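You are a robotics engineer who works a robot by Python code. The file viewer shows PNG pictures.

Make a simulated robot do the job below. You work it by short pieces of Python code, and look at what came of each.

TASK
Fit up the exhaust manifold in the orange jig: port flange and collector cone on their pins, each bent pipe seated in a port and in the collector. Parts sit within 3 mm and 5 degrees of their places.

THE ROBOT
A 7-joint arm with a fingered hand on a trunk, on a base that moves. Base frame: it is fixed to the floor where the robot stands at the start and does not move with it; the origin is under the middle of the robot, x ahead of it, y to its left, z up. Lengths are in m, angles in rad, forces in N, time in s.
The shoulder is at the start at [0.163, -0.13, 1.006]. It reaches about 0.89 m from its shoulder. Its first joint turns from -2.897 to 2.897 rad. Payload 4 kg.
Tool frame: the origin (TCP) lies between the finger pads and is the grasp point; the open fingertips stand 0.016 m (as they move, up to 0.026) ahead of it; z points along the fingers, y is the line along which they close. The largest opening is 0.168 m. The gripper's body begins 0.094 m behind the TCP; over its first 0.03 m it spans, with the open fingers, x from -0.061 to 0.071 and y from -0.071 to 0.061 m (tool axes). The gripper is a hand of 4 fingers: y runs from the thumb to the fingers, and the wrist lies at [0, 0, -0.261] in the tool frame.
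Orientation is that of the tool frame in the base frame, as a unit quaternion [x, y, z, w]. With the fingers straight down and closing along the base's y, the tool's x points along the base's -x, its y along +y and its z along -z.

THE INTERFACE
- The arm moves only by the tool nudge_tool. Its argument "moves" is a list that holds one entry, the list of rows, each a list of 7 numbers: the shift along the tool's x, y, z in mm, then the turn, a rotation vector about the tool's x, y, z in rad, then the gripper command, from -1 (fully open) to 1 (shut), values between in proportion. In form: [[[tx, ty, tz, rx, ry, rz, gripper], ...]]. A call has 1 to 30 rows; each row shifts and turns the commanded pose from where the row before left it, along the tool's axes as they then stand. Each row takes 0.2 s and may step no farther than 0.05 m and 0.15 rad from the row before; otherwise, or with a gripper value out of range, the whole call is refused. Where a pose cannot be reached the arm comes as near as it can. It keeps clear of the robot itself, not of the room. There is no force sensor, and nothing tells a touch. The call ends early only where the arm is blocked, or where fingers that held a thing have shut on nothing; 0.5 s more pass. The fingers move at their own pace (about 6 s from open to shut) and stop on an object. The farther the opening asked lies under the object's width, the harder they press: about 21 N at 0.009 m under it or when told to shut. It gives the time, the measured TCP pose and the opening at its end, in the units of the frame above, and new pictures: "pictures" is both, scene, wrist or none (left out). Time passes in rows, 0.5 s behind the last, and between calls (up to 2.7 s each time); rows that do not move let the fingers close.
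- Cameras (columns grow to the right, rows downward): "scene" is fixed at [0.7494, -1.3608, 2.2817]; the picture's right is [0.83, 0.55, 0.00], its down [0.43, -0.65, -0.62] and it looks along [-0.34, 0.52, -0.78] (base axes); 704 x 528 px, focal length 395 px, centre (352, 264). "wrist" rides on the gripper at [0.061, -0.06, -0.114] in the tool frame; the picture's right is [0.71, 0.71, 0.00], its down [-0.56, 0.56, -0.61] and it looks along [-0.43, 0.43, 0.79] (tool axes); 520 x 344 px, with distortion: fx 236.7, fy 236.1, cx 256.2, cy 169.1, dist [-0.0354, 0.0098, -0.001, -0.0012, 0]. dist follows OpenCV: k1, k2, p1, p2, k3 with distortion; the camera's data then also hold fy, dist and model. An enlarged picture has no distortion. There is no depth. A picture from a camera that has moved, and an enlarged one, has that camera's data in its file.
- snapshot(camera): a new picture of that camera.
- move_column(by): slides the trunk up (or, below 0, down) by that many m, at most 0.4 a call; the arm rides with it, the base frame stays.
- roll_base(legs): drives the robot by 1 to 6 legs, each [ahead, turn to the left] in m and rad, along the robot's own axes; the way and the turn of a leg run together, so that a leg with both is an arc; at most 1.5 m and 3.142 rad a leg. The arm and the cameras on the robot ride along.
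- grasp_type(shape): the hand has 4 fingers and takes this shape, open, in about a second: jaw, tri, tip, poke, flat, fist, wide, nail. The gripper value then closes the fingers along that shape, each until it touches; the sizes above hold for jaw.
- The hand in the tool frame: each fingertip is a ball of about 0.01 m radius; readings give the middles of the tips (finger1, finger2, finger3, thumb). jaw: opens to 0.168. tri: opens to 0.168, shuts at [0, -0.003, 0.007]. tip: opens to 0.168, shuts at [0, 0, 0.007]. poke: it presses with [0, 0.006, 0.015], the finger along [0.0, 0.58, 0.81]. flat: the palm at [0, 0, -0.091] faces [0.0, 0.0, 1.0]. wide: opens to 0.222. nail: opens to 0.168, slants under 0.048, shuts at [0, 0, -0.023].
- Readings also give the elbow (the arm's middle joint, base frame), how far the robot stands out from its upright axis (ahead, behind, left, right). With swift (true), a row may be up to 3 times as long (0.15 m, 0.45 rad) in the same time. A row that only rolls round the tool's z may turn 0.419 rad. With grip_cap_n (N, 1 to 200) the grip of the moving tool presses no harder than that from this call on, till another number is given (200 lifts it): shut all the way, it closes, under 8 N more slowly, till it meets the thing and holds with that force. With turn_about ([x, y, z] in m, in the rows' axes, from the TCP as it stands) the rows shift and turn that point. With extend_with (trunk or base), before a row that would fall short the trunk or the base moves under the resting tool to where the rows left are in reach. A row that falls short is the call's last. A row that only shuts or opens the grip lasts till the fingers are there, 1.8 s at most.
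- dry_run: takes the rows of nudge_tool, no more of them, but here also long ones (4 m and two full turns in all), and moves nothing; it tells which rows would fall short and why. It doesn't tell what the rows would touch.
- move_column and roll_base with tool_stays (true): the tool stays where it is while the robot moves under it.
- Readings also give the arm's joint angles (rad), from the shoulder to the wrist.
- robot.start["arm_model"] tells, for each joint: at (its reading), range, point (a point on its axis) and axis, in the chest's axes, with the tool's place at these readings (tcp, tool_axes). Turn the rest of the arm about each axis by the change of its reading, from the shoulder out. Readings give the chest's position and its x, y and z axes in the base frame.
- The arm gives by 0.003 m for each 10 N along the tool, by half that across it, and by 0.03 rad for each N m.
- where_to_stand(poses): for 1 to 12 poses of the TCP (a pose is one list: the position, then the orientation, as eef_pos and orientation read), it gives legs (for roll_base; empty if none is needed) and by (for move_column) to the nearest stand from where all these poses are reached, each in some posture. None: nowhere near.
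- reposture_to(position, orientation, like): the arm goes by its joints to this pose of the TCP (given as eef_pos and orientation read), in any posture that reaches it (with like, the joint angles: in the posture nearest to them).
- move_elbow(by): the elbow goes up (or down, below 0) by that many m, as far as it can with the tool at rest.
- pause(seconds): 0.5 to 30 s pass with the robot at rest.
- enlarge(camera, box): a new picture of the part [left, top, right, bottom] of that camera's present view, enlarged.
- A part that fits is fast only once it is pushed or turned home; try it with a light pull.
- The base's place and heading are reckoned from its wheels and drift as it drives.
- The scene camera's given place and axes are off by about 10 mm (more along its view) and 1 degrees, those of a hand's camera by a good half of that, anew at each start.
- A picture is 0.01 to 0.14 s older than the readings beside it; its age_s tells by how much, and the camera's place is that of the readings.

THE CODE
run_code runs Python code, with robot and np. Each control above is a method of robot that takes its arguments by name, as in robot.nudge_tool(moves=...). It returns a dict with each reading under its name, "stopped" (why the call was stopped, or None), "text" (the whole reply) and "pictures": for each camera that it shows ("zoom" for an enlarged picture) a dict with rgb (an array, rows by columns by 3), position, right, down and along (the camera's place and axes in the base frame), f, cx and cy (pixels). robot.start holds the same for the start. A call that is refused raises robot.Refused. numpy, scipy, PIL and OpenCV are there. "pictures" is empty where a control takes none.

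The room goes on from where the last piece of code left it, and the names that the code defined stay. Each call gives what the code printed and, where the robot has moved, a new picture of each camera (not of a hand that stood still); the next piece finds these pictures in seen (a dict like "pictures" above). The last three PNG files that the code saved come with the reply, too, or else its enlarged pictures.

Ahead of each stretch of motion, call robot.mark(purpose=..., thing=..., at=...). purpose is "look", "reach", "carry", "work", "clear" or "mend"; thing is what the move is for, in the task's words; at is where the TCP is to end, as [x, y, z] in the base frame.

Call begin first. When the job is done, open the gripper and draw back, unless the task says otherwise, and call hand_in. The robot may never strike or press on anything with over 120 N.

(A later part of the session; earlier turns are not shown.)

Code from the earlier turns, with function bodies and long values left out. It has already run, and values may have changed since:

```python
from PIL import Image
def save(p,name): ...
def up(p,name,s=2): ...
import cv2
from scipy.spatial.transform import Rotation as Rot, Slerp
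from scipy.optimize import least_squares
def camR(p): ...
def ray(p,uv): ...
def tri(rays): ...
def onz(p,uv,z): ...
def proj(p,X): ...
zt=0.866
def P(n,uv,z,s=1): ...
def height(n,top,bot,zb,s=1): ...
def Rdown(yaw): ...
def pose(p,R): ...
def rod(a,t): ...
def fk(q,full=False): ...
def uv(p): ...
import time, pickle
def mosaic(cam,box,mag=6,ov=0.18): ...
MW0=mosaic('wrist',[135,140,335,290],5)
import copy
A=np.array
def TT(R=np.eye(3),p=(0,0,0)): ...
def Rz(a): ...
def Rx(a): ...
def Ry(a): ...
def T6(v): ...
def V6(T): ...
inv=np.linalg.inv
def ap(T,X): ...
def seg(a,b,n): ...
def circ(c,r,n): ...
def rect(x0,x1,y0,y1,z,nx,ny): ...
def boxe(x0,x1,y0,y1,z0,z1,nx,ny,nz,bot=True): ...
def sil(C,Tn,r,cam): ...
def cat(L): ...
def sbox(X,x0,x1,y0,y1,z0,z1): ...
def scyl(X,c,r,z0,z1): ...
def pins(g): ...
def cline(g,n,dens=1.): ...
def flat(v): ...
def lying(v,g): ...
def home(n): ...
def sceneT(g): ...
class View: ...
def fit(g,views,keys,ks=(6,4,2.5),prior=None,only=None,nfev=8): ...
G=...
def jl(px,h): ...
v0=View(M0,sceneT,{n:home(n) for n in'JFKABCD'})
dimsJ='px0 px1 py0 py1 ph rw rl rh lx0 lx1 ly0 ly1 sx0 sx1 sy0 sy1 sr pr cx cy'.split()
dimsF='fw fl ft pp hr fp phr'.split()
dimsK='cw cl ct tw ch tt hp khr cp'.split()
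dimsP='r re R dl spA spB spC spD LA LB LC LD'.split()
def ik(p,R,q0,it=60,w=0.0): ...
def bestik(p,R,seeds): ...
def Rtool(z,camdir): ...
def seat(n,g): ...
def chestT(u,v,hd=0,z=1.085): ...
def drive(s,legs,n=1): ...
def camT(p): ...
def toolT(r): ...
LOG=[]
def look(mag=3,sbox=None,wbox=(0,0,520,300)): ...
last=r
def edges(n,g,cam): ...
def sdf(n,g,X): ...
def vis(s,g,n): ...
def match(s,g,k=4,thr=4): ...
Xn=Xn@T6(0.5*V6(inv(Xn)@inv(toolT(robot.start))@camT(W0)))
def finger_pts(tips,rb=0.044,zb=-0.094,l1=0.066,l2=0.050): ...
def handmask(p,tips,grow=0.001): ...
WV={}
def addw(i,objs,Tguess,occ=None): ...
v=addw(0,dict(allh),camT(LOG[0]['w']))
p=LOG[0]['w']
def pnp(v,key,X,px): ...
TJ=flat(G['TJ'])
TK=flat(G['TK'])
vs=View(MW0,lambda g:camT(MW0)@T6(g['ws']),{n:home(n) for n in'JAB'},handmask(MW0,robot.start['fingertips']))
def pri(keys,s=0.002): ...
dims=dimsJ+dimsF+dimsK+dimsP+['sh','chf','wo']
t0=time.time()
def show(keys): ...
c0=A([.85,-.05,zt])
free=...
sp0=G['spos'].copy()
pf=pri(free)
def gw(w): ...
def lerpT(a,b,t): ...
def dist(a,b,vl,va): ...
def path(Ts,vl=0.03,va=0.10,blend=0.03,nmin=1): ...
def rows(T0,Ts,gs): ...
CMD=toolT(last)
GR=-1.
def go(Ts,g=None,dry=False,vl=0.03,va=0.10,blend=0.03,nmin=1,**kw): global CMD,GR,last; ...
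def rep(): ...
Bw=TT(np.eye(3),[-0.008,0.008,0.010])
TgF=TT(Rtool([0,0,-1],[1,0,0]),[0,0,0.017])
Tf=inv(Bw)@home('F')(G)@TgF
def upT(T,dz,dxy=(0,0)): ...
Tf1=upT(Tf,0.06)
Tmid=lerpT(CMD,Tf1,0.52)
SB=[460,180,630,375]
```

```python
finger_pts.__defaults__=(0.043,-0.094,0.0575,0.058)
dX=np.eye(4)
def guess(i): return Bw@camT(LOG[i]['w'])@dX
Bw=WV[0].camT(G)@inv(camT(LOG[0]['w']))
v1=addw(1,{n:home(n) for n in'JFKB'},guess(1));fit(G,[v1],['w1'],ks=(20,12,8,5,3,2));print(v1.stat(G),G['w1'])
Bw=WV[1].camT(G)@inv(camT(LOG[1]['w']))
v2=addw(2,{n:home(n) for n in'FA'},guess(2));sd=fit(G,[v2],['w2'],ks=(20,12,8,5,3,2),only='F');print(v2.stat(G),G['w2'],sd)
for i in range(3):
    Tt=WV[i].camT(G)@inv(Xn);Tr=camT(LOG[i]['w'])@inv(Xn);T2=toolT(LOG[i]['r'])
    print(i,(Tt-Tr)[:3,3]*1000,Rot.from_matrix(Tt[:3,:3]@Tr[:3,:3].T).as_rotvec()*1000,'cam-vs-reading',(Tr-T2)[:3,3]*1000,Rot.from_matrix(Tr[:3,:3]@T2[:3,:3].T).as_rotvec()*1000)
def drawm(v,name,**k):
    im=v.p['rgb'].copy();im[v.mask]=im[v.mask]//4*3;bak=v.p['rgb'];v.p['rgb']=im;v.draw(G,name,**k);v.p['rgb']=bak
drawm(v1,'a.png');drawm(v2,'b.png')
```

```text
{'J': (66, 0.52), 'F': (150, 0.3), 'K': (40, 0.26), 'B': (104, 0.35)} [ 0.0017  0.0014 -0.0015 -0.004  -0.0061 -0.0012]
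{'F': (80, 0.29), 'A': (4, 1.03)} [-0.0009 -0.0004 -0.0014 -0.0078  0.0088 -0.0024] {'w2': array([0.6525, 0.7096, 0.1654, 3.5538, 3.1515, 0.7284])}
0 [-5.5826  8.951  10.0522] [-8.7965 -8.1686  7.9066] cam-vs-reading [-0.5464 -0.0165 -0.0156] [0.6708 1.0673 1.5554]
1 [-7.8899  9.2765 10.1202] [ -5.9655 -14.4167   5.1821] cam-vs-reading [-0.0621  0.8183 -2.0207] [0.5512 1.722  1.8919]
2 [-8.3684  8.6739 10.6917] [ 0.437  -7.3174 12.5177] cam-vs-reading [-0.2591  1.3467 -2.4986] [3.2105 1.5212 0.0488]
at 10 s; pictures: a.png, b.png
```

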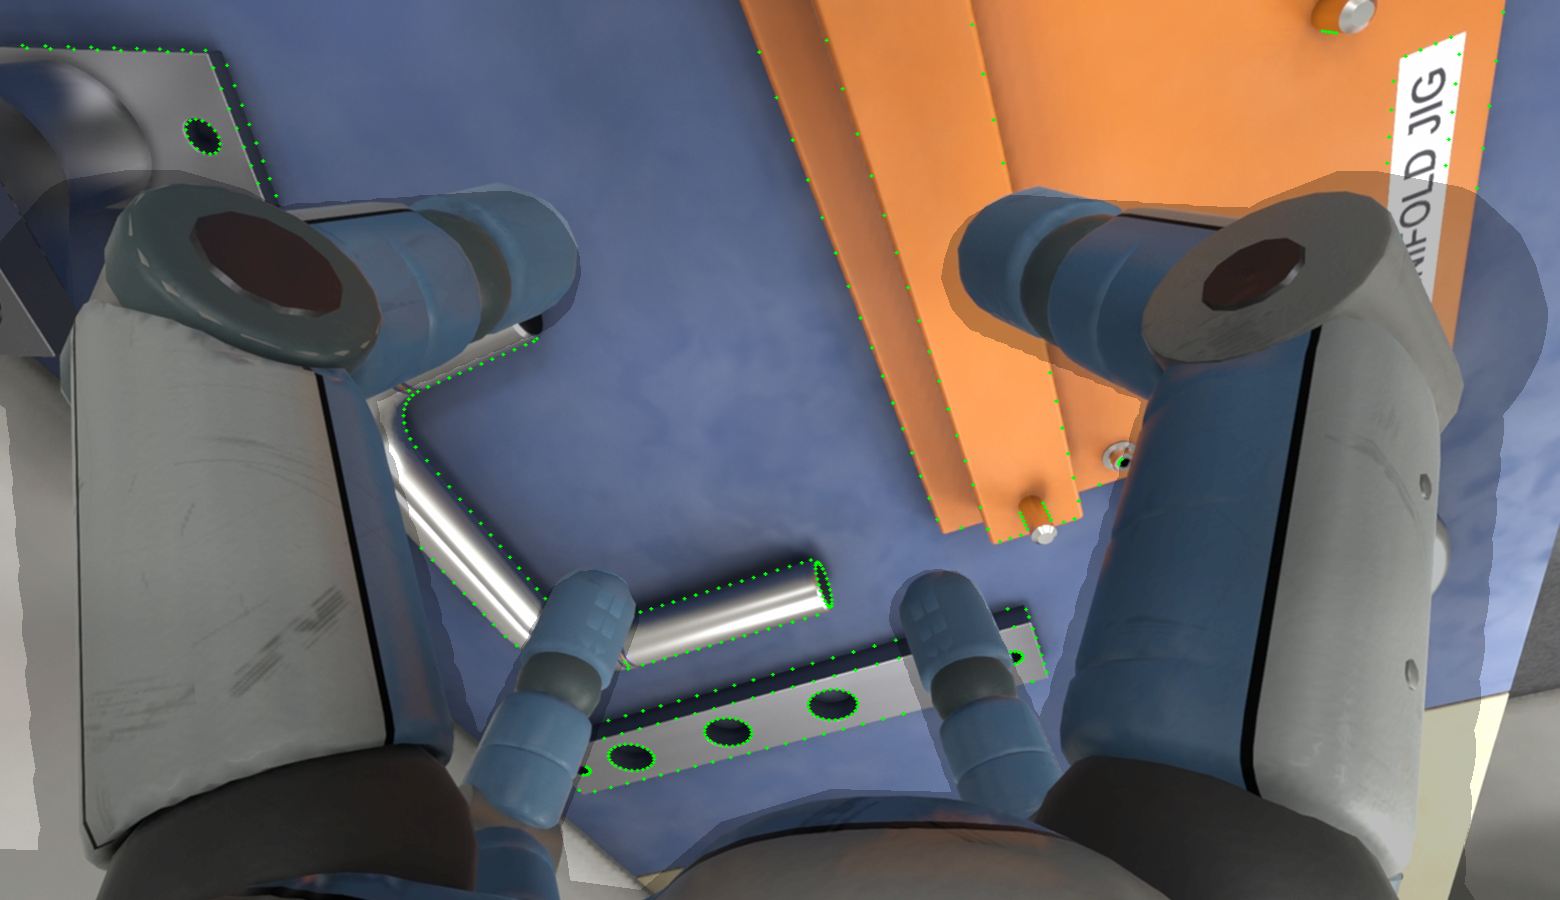

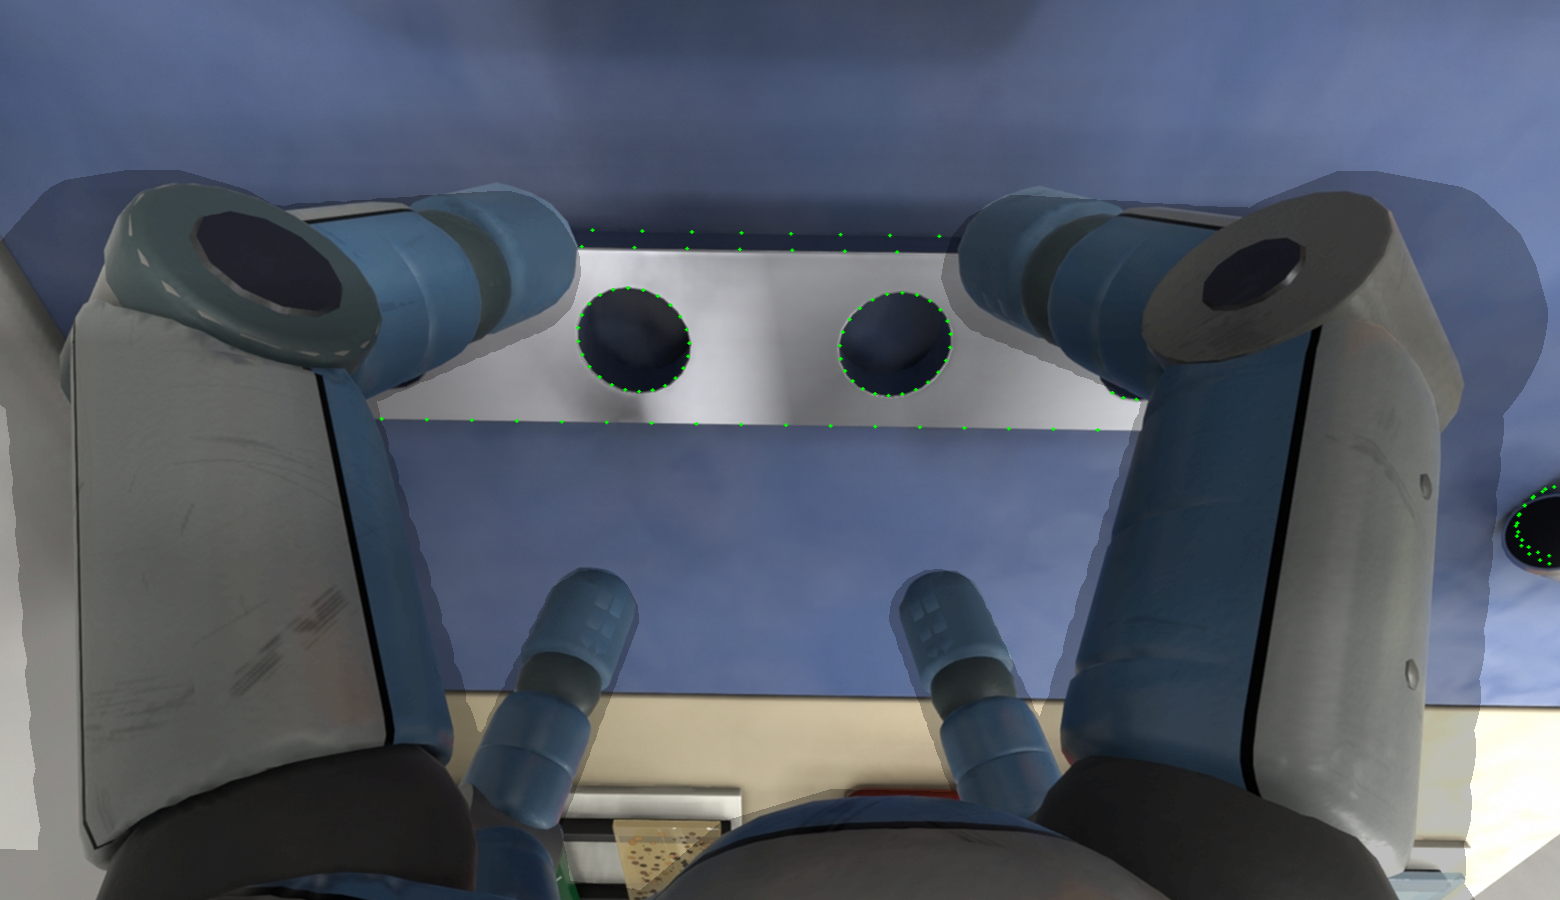

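```python
for i in range(3):
    d=LOG[i];print(i,d['raw']['position'],d['w']['position'],(toolT(d['r'])@Xn)[:3,3],d['raw']['age_s'])
    r=d['r'];Tc=TT(A(r['chest axes']).T,r['chest position']);p,R=fk(A(r['joint angles']));print('  fk',(Tc@TT(R,p))[:3,3],r['eef_pos'],(camT(d['w'])@inv(Xn))[:3,3],r['chest axes'])
print(seen['wrist']['position'],robot.snapshot(camera='wrist')['pictures']['wrist']['position'])
x=robot.dry_run(moves=[[[0,0,0,0,0,0,GR]]]);print({k:v for k,v in x.items() if k!='pictures'},CMD[:3,3])
print(ap(CMD,last['fingertips']),ap(toolT(last),last['fingertips']),ap(camT(LOG[2]['w'])@inv(Xn),last['fingertips']),sep='\n')
```

```text
0 [ 0.7519 -0.3948  1.2388] [ 0.7519 -0.3948  1.2388] [ 0.7522 -0.3946  1.2388] 0.034
  fk [ 0.8066 -0.3273  1.1241] [0.8068, -0.3282, 1.1245] [ 0.8063 -0.3282  1.1245] [[0.9935, 0.1135, 0.0001], [-0.1135, 0.9935, 0.0001], [-0.0001, -0.0001, 1.0]]
1 [ 0.8416 -0.1033  1.1356] [ 0.8416 -0.1033  1.1356] [ 0.8413 -0.104   1.1376] 0.046
  fk [ 0.8596 -0.02    1.021 ] [0.86, -0.0207, 1.0229] [ 0.8599 -0.0199  1.0209] [[0.9935, 0.1136, 0.0001], [-0.1136, 0.9935, 0.0001], [-0.0001, -0.0001, 1.0]]
2 [0.9293 0.1789 1.0459] [0.9293 0.1789 1.0459] [0.9294 0.1779 1.0487] 0.037
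  fk [0.9113 0.2604 0.9319] [0.9115, 0.2612, 0.9338] [0.9112 0.2625 0.9313] [[0.9935, 0.1136, -0.0001], [-0.1136, 0.9935, -0.0001], [0.0001, 0.0001, 1.0]]
[0.9293 0.1789 1.0459] [0.9293 0.1789 1.0459]
{'stopped': None, 'text': 'every row is in reach\nfingertips at the last pose, as now bent (base frame): [[0.878, 0.209, 0.925], [0.859, 0.293, 0.925], [0.943, 0.312, 0.925], [0.962, 0.227, 0.925]]', 'every row is in reach': '', 'fingertips at the last pose, as now bent (base frame)': [[0.878, 0.209, 0.925], [0.859, 0.293, 0.925], [0.943, 0.312, 0.925], [0.962, 0.227, 0.925]]} [0.9119 0.2597 0.933 ]
[[0.8793 0.2084 0.9264]
 [0.8608 0.2932 0.9251]
 [0.945  0.3111 0.9258]
 [0.9636 0.2259 0.9263]]
[[0.8791 0.2097 0.9276]
 [0.8601 0.2945 0.9259]
 [0.9442 0.3127 0.9262]
 [0.9633 0.2277 0.9271]]
[[0.8788 0.2111 0.925 ]
 [0.8599 0.2958 0.9235]
 [0.944  0.3141 0.9238]
 [0.963  0.229  0.9245]]
at 10 s; pictures: scene, wrist
```

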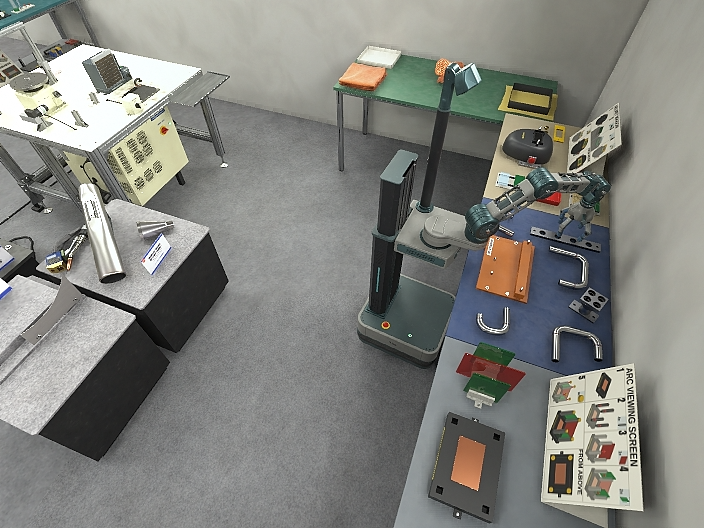

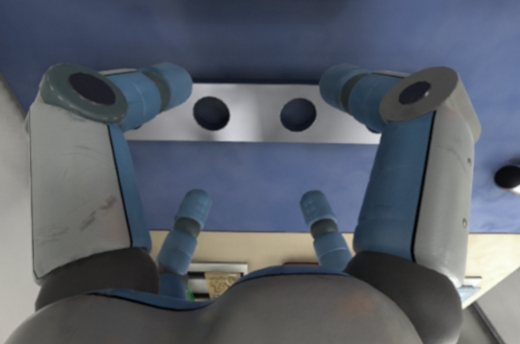

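```python
p2=LOG[2]['w'];tipsN=A([[.0612,0,.007],[0,.0612,.007],[-.0612,0,.007],[0,-.0612,.007]])
print(v2.pr(inv(Xn),tipsN))
tippx=A([(1026,260),(938,610),(596,607),(511,256)])
def handeye(ids,stand,B0s):
    ns=len(B0s)
    def f(x):
        X=Xn@T6(x[:6]);r=[(v2.pr(inv(X),tipsN)-tippx)/A([[2,6],[1,3],[1,3],[2,6]]),x[:3]/0.005,x[3:6]/0.01]
        for i,s in zip(ids,stand):
            b=x[6+4*s:10+4*s];B=TT(Rz(b[3]),b[:3])
            e=V6(inv(B@camT(LOG[i]['w'])@inv(Xn))@WV[i].camT(G)@inv(X));r+=[e[:3]/0.0008,e[3:]/0.003]
        return np.concatenate([np.ravel(a) for a in r])
    so=least_squares(f,np.r_[np.zeros(6),np.ravel(B0s)],x_scale=1e-3);print('X',so.x[:6]*1000,'sd',np.sqrt(np.diag(inv(so.jac.T@so.jac)))[:6]*1000,'B',so.x[6:]*1000);print(np.round(so.fun[:8],1),np.round(so.fun[14:].reshape(-1,6),1),sep='\n')
    return Xn@T6(so.x[:6]),[TT(Rz(b[3]),b[:3]) for b in so.x[6:].reshape(-1,4)]
Xc,(Bw,)=handeye([0,1,2],[0,0,0],[np.zeros(4)]);dX=inv(Xn)@Xc
def Tw(i): return WV[i].camT(G)@inv(Xc)
def delta(a,b): return (b[:3,3]-a[:3,3])*1000,Rot.from_matrix(b[:3,:3]@a[:3,:3].T).as_rotvec()*1000
print('to grasp',*delta(Tw(2),home('F')(G)@TgF),*delta(Bw@camT(p2)@inv(Xn),home('F')(G)@TgF),*delta(Bw@CMD,home('F')(G)@TgF))
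def drawtips(i,T,name,box,sc=4):
    s=View(LOG[i]['s'],sceneT,{});l,t,r,b=box;im=cv2.resize(s.p['rgb'][t:b,l:r],None,fx=sc,fy=sc,interpolation=cv2.INTER_CUBIC)
    for c in ap(T,LOG[i]['r']['fingertips']):
        u=(s.pr(inv(sceneT(G)),c+0.01*Rot.random(2000,random_state=0).apply([0,0,1]))-[l,t])*sc;cv2.polylines(im,[cv2.convexHull(u.astype(np.int32))],True,(255,0,0),1)
    Image.fromarray(im).save(name)
drawtips(2,Tw(2),'a.png',(560,160,820,400))
```

```text
[[1014.984   268.8439]
 [ 940.4649  618.4105]
 [ 589.4419  618.413 ]
 [ 511.0878  269.0826]]
X [  0.322    2.2836  -0.8359   0.3531  -5.7296 -10.8297] sd [0.3452 0.505  0.4746 1.6863 1.8546 1.9024] B [-8.1036  5.1992  8.2467  3.1653]
[-3.7 -0.   3.6  0.3 -3.8 -0.   3.7 -0.1]
[[-0.4  0.6  0.3  0.5  0.2  0.1]
 [ 0.5  0.7  0.2  1.6 -0.4  1. ]
 [ 0.6 -0.8 -0.5 -0.7  1.1 -1.4]]
to grasp [  1.3239  -2.1871 -56.955 ] [  4.8759  -8.4959 -12.2464] [  1.6477  -2.9469 -56.5481] [ 3.1766 -4.8599 -7.9562] [  0.9302  -0.0845 -58.2467] [-0.      0.     -3.1653]
at 10 s; pictures: a.png
```

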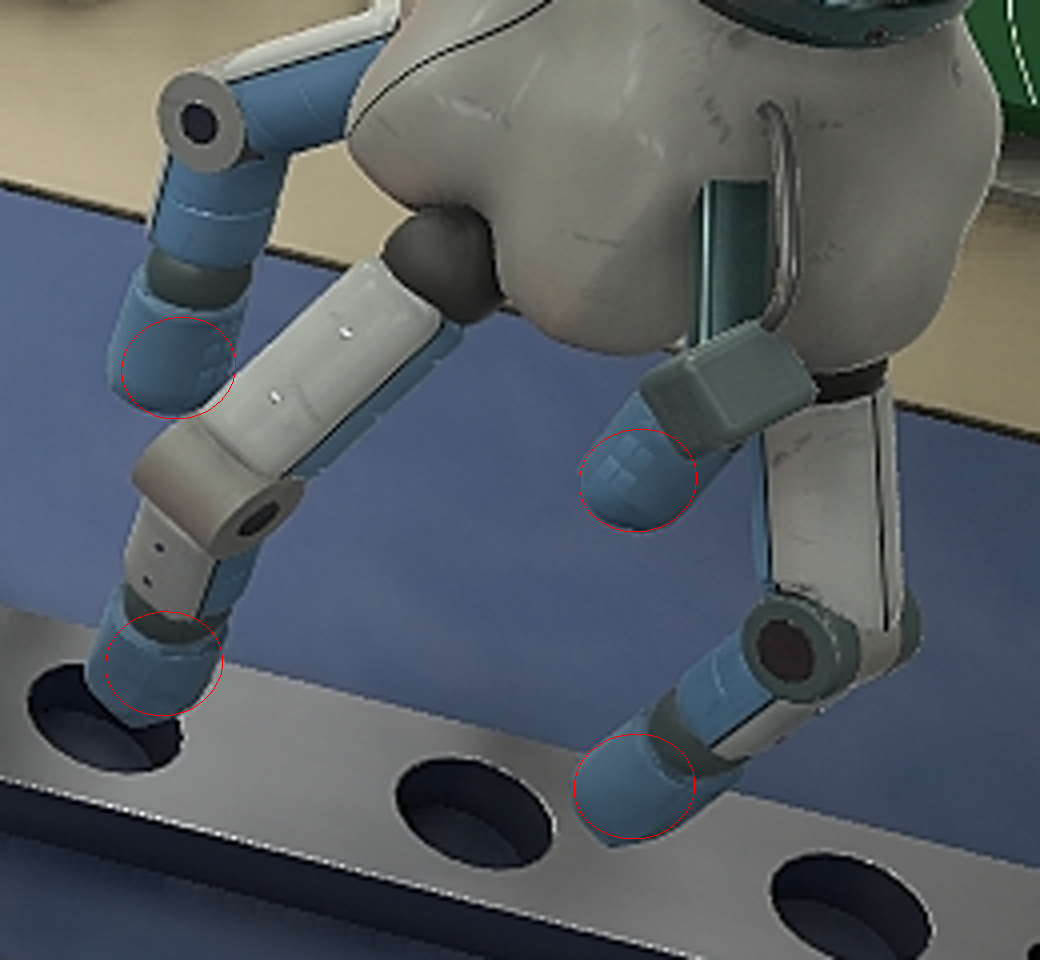

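```python
def shifted(T,dmm,drad=(0,0,0)): return TT(Rot.from_rotvec(A(drad)/1000).as_matrix()@T[:3,:3],T[:3,3]+A(dmm)/1000)
go([shifted(CMD,[1.5,-2.3,-57.5],[3.5,-5,-9])],vl=0.015)
d=look(sbox=[500,190,616,277]);i=len(LOG)-1
v=addw(i,{'F':home('F')},guess(i));fit(G,[v],[f'w{i}'],ks=(20,12,8,5,3,2));print(v.stat(G))
print('to grasp',*delta(Tw(i),home('F')(G)@TgF),*delta(Bw@camT(d['w'])@inv(Xn),home('F')(G)@TgF))
drawm(v,'a.png');drawtips(i,Tw(i),'b.png',(260,130,560,380))
```

```text
t 11.6 pos [0.9114, 0.2565, 0.8767] err mm [-2.0494 -0.8821  1.2   ] mrad [-0.6406 -0.2726  4.7927] w 0.1043 
 q [-0.045, -0.628, 0.805, 1.257, 0.003, 1.077, -1.778] chest [0.3456, -0.1186, 1.0843] 
 tips [[0.0608, -0.0003, 0.0066], [-0.0005, 0.0612, 0.0079], [-0.0611, 0.0001, 0.0072], [0.0004, -0.0617, 0.0067]]
{'F': (70, 0.32)}
to grasp [ 1.4321  1.7004 -1.298 ] [0.621  4.139  0.0086] [ 1.4179  0.8366 -1.3035] [-2.635   2.7704  0.889 ]
at 12 s; pictures: scene, wrist, a.png, b.png
```

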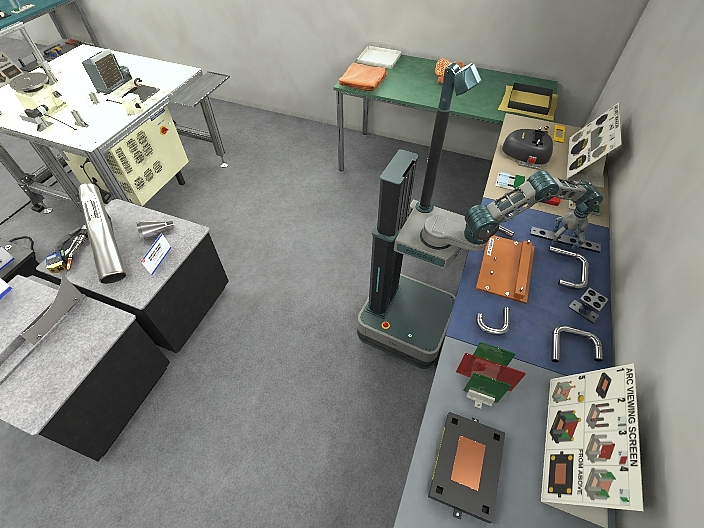

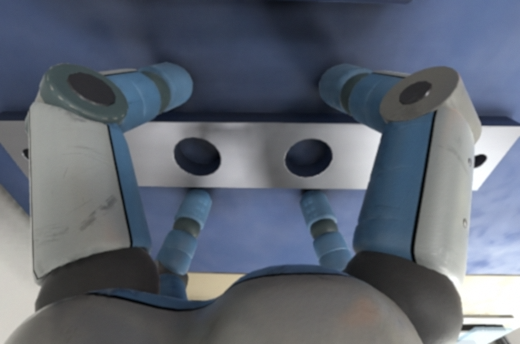

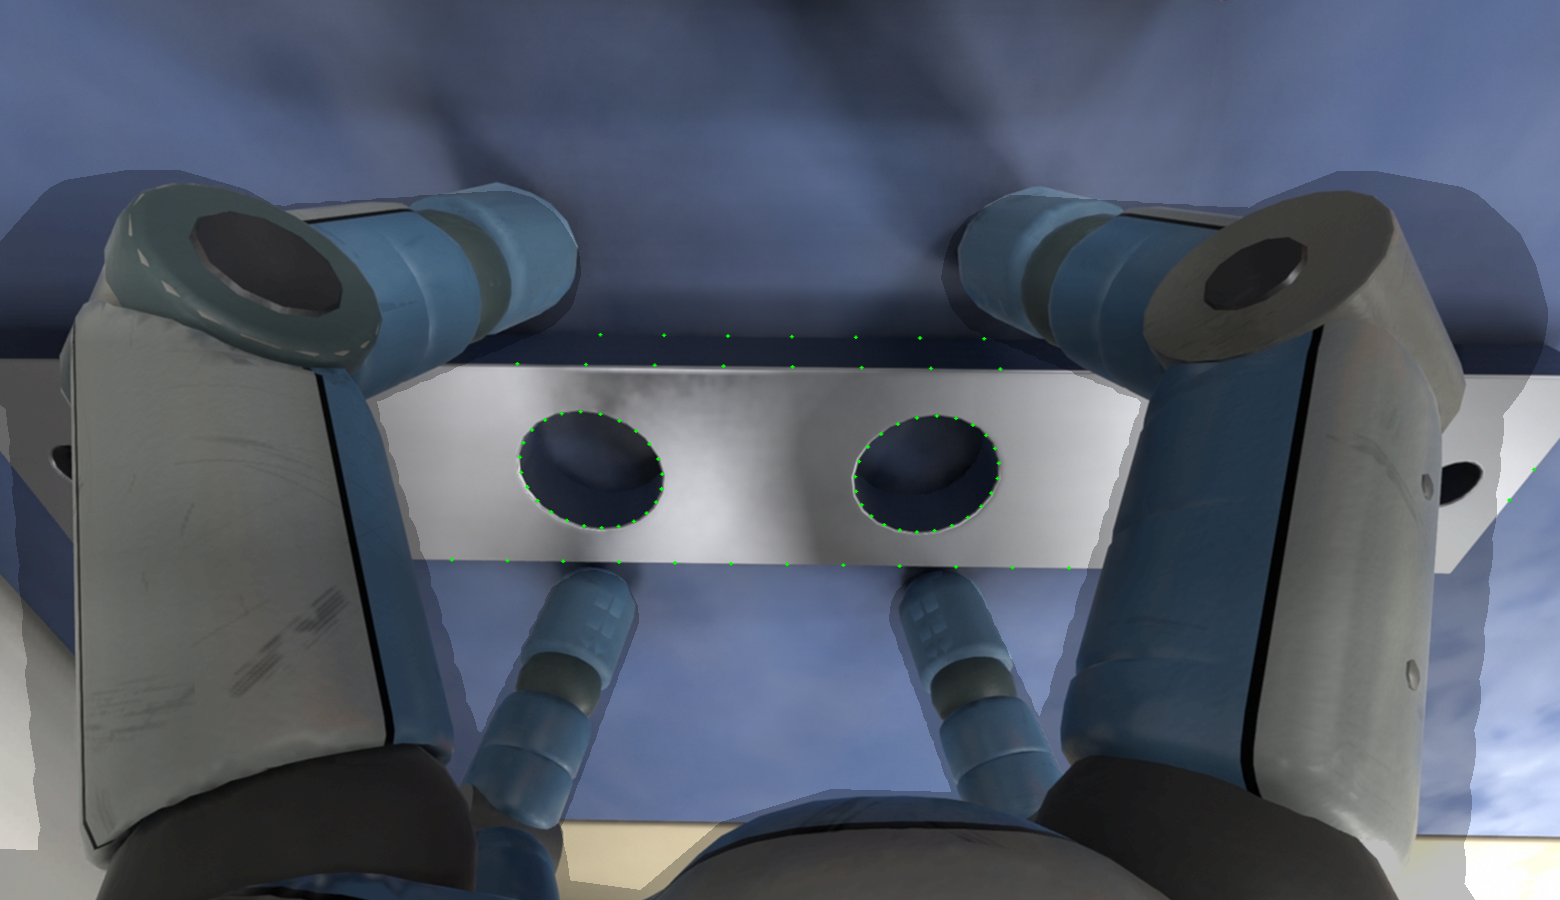

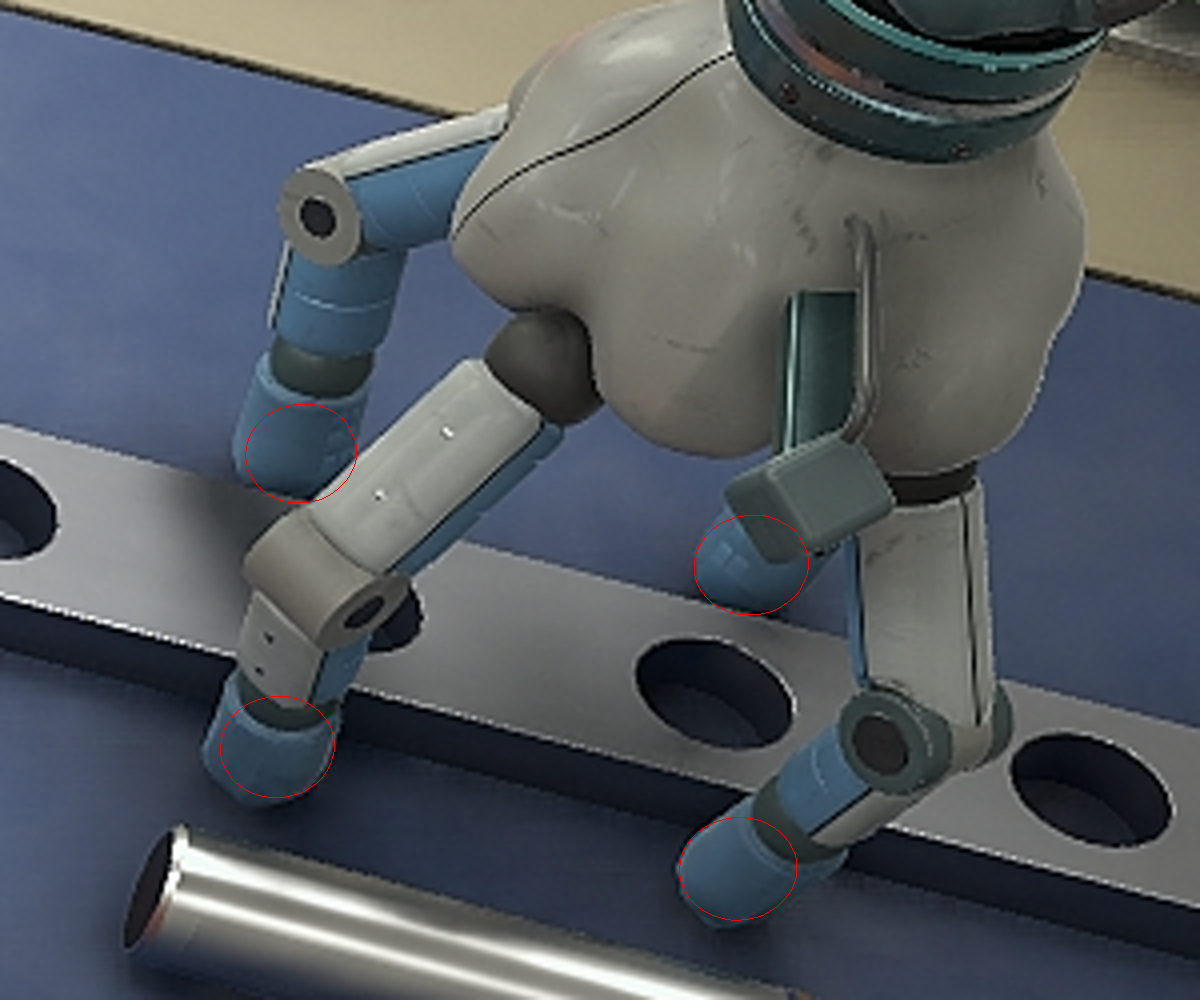

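```python
def send(Ts,gs,**kw):
    global CMD,GR,last
    R=rows(CMD,Ts,gs);last=robot.nudge_tool(moves=[[[0. if abs(x)<1e-9 else x for x in r] for r in R]],**kw)
    if last['stopped']: print('STOPPED',last['text']);CMD=toolT(last);GR=R[-1][6];return False
    CMD=Ts[-1];GR=R[-1][6];rep();return True
T=shifted(CMD,[1.8,1.3,-1.8])
send([T,T],[gw(.094),1.])
d=look(sbox=[500,190,616,277]);i=len(LOG)-1
v=addw(i,{'F':home('F')},guess(i));fit(G,[v],[f'w{i}'],ks=(20,12,8,5,3,2));print(v.stat(G))
print('to grasp',*delta(Tw(i),home('F')(G)@TgF),*delta(Bw@camT(d['w'])@inv(Xn),home('F')(G)@TgF))
drawm(v,'a.png');drawtips(i,Tw(i),'b.png',(260,130,560,380));print(last['text'])
```

```text
t 14.4 pos [0.9136, 0.2599, 0.876] err mm [-1.6494  1.2179  2.3   ] mrad [-1.4396 -2.975   0.3165] w 0.0734 
 q [-0.049, -0.625, 0.812, 1.246, 0.01, 1.075, -1.782] chest [0.3457, -0.1187, 1.0841] 
 tips [[0.0448, 0.0003, 0.0053], [-0.0001, 0.0447, 0.0057], [-0.0436, -0.0004, 0.0065], [-0.0001, -0.0435, 0.0058]]
{'F': (99, 0.3)}
to grasp [-1.3509  0.5736 -0.5537] [-0.5441  9.7641  3.6707] [-1.3364  0.3159 -1.3268] [-4.0936  8.9376  3.8542]
t: 14.4
eef_pos: [0.9136, 0.2599, 0.876]
orientation: [-0.475, 0.88, -0.001, 0.004]
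width: 0.0734
shape: jaw
fingertips: [[0.0448, 0.0003, 0.0053], [-0.0001, 0.0447, 0.0057], [-0.0436, -0.0004, 0.0065], [-0.0001, -0.0435, 0.0058]]
joint angles: [-0.049, -0.625, 0.812, 1.246, 0.01, 1.075, -1.782]
elbow: [0.7207, 0.0653, 1.2393]
joints allow a turn about the tool's z of: [4.887, -1.222]
trunk travel left (down, up): [-0.569, 0.021]
robot x, y, heading: [0.3468, -0.119, 0.116]
stands out: [0.681, 0.258, 0.384, 0.267]
chest position: [0.3457, -0.1187, 1.0841]
chest axes: [[0.9935, 0.1135, 0.0003], [-0.1135, 0.9935, 0.0003], [-0.0003, -0.0003, 1.0]]
at 14 s; pictures: scene, wrist, a.png, b.png
```

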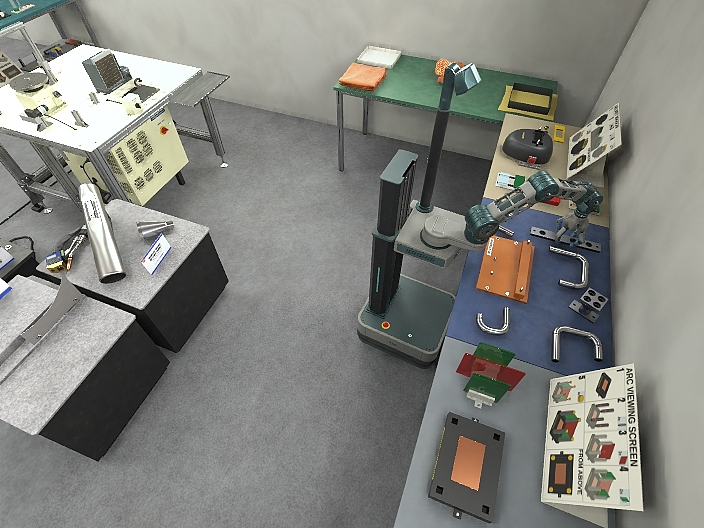

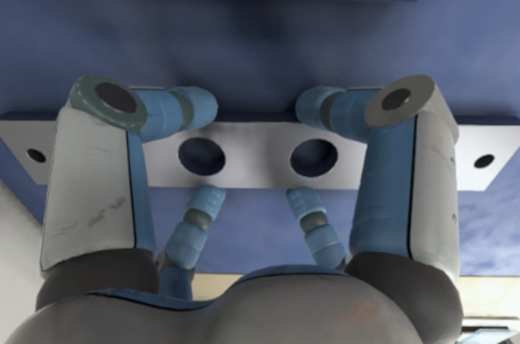

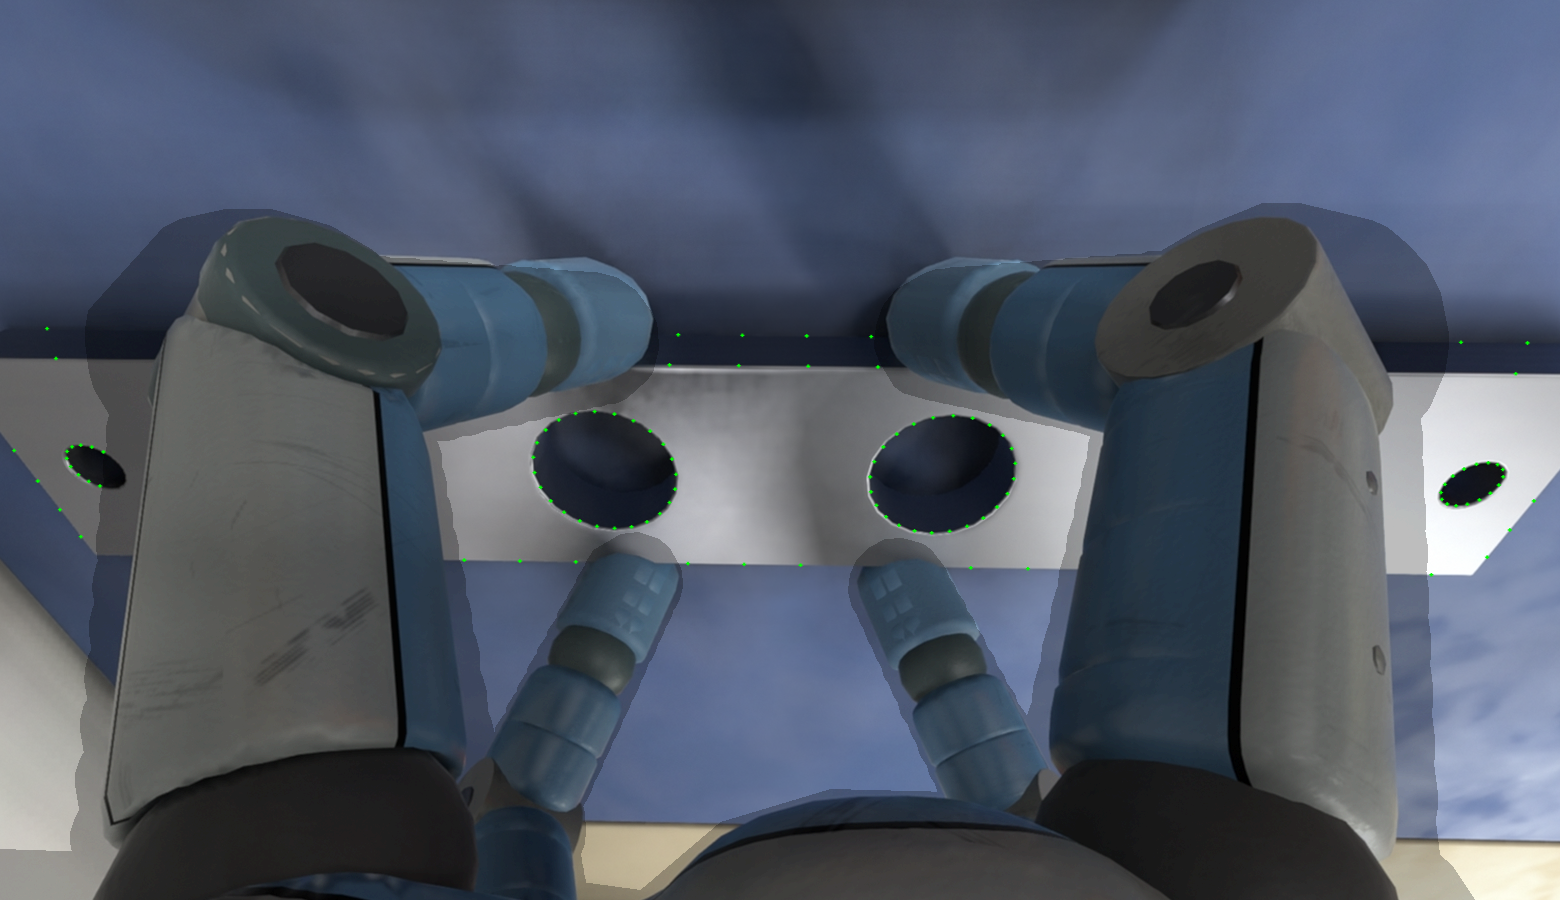

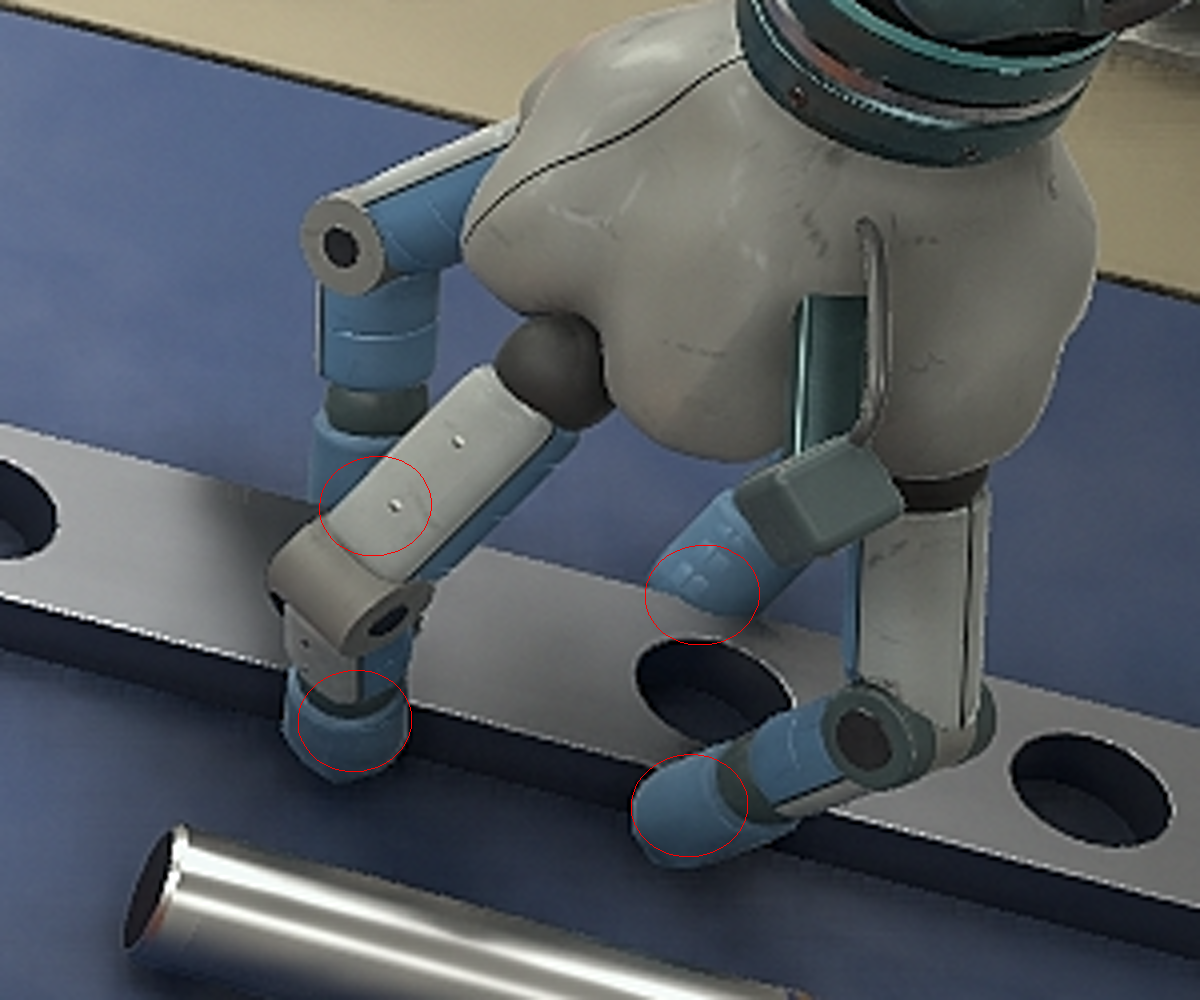

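```python
def placeF(g): return flat(g['TJ'])@TT(Rz(np.pi),[0,0,g['rh']])
Tp=inv(Bw)@placeF(G)@TgF
robot.mark(purpose='carry',thing='port flange',at=[float(x) for x in Tp[:3,3]])
H0=inv(Tw(i))@home('F')(G)
go([shifted(CMD,[0,0,25])],vl=0.010)
d=look(sbox=[500,190,616,277]);i=len(LOG)-1
def inhand(i,n,Hg,ks=(20,12,8,5,3,2)):
    G['tmp']=np.zeros(6);d=LOG[i];v=View(d['w'],lambda g:Xc,{n:lambda g:Hg@T6(g['tmp'])},handmask(d['w'],d['r']['fingertips']));sd=fit(G,[v],['tmp'],ks=ks)
    print('in hand change',G['tmp']*1000,'sd',sd['tmp'],v.stat(G));return Hg@T6(G['tmp']),v
HF,v=inhand(i,'F',H0);drawm(v,'a.png',sc=0.7);up(d['s'],'b.png')
```

```text
STOPPED t: 16.0
eef_pos: [0.9137, 0.259, 0.8974]
orientation: [-0.477, 0.879, -0.001, 0.003]
width: 0.045
shape: jaw
fingertips: [[0.0305, -0.0001, 0.0046], [-0.0006, 0.0301, 0.0046], [-0.024, -0.0003, 0.0041], [-0.0002, -0.0286, 0.0062]]
joint angles: [-0.058, -0.613, 0.778, 1.227, 0.005, 1.133, -1.785]
elbow: [0.7196, 0.0656, 1.2456]
joints allow a turn about the tool's z of: [5.061, -1.222]
trunk travel left (down, up): [-0.569, 0.021]
robot x, y, heading: [0.3468, -0.119, 0.116]
stands out: [0.674, 0.258, 0.376, 0.267]
chest position: [0.3459, -0.1184, 1.0842]
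chest axes: [[0.9935, 0.1137, 0.0001], [-0.1137, 0.9935, -0.0001], [-0.0001, 0.0001, 1.0]]
stopped in row 5: the held thing left the tool; the commanded pose is now the measured one
in hand change [ 1.7002 -0.6389 -2.3935 20.2328 -3.2503 -1.0916] sd [ 0.1407  0.0933  0.0766  0.8204 10.6231  0.526 ] {'F': (25, 0.16)}
at 17 s; pictures: scene, wrist, a.png, b.png
```

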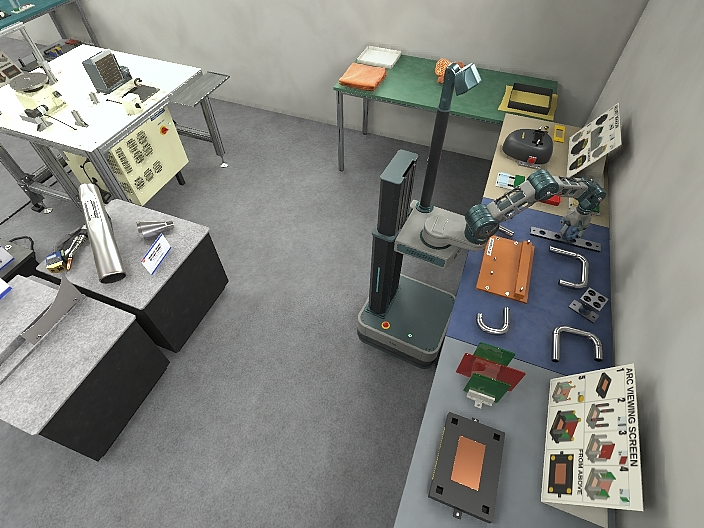

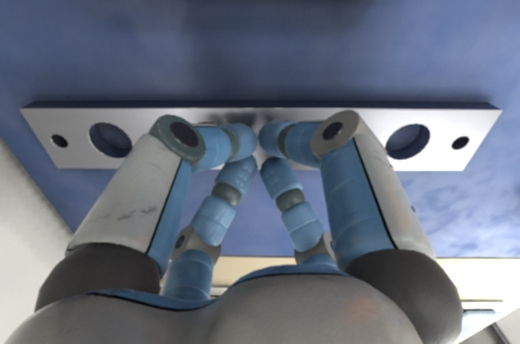

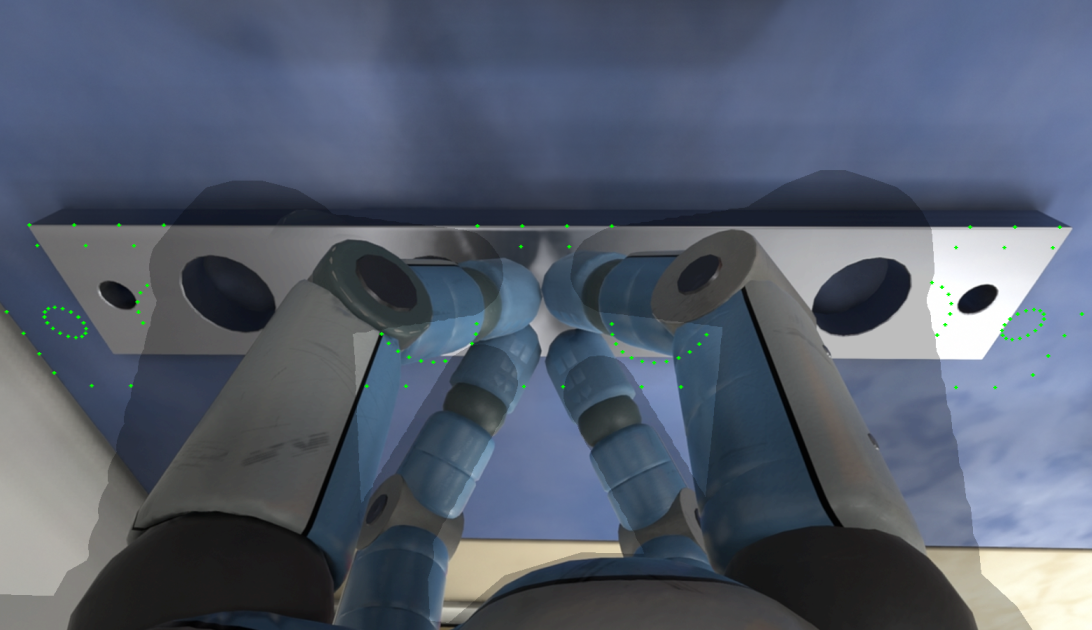

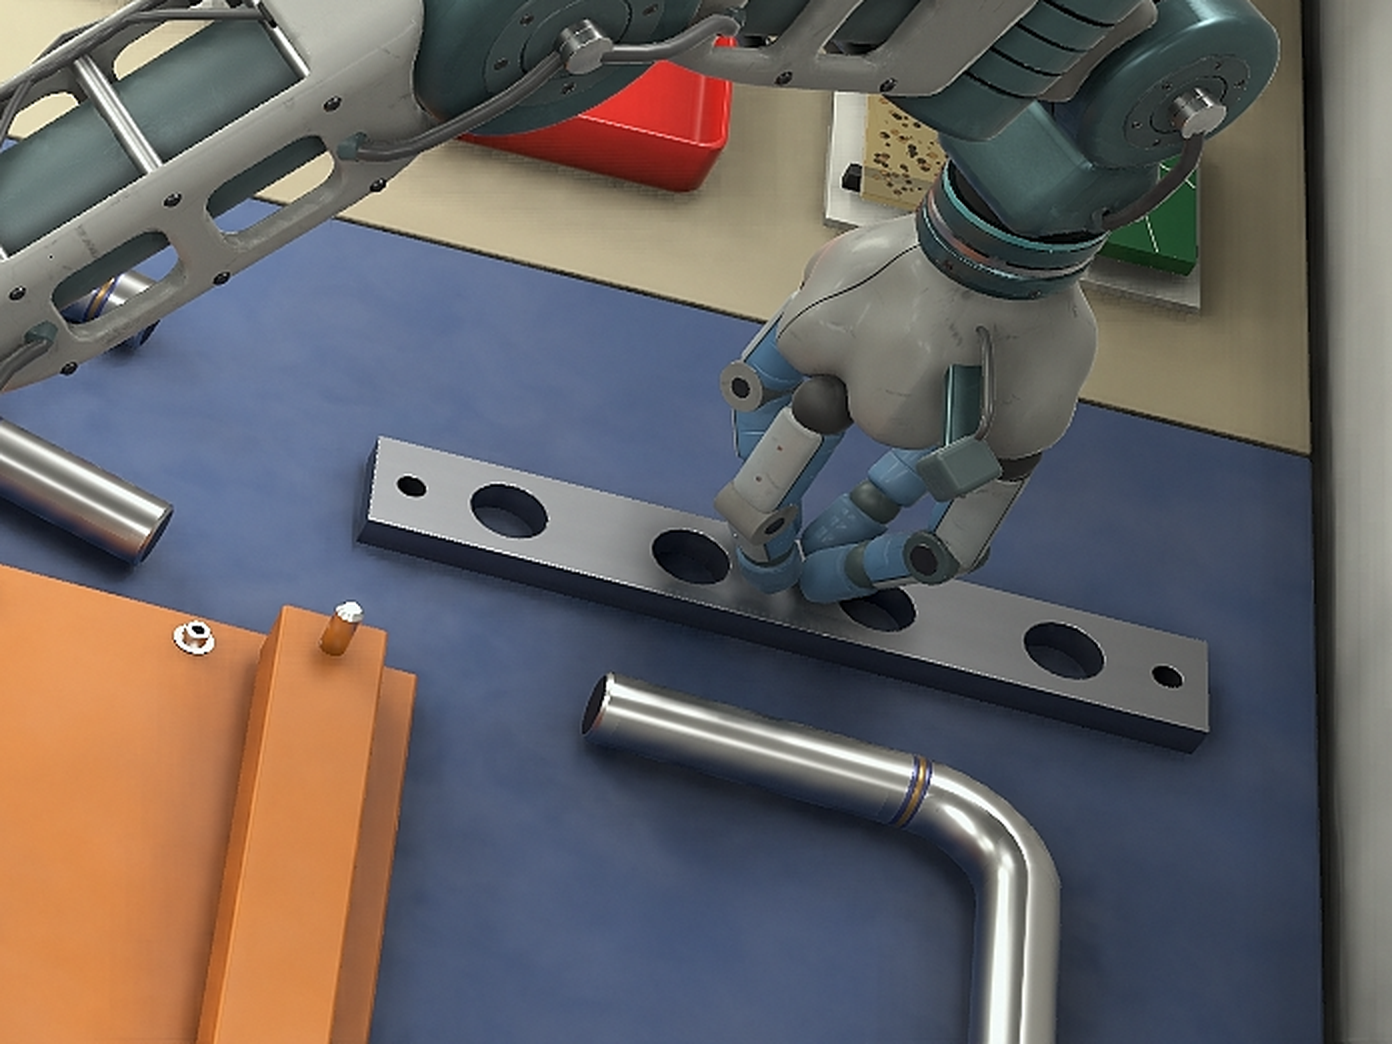

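```python
drawtips(0,Tw(0),'a.png',(170,370,580,680),3)
drawtips(1,Tw(1),'b.png',(380,250,760,600),3)
z=robot.enlarge(camera='wrist',box=[196,105,316,225])['pictures']['zoom'];up(z,'c.png')
```

```text
at 17 s; pictures: a.png, b.png, c.png
```

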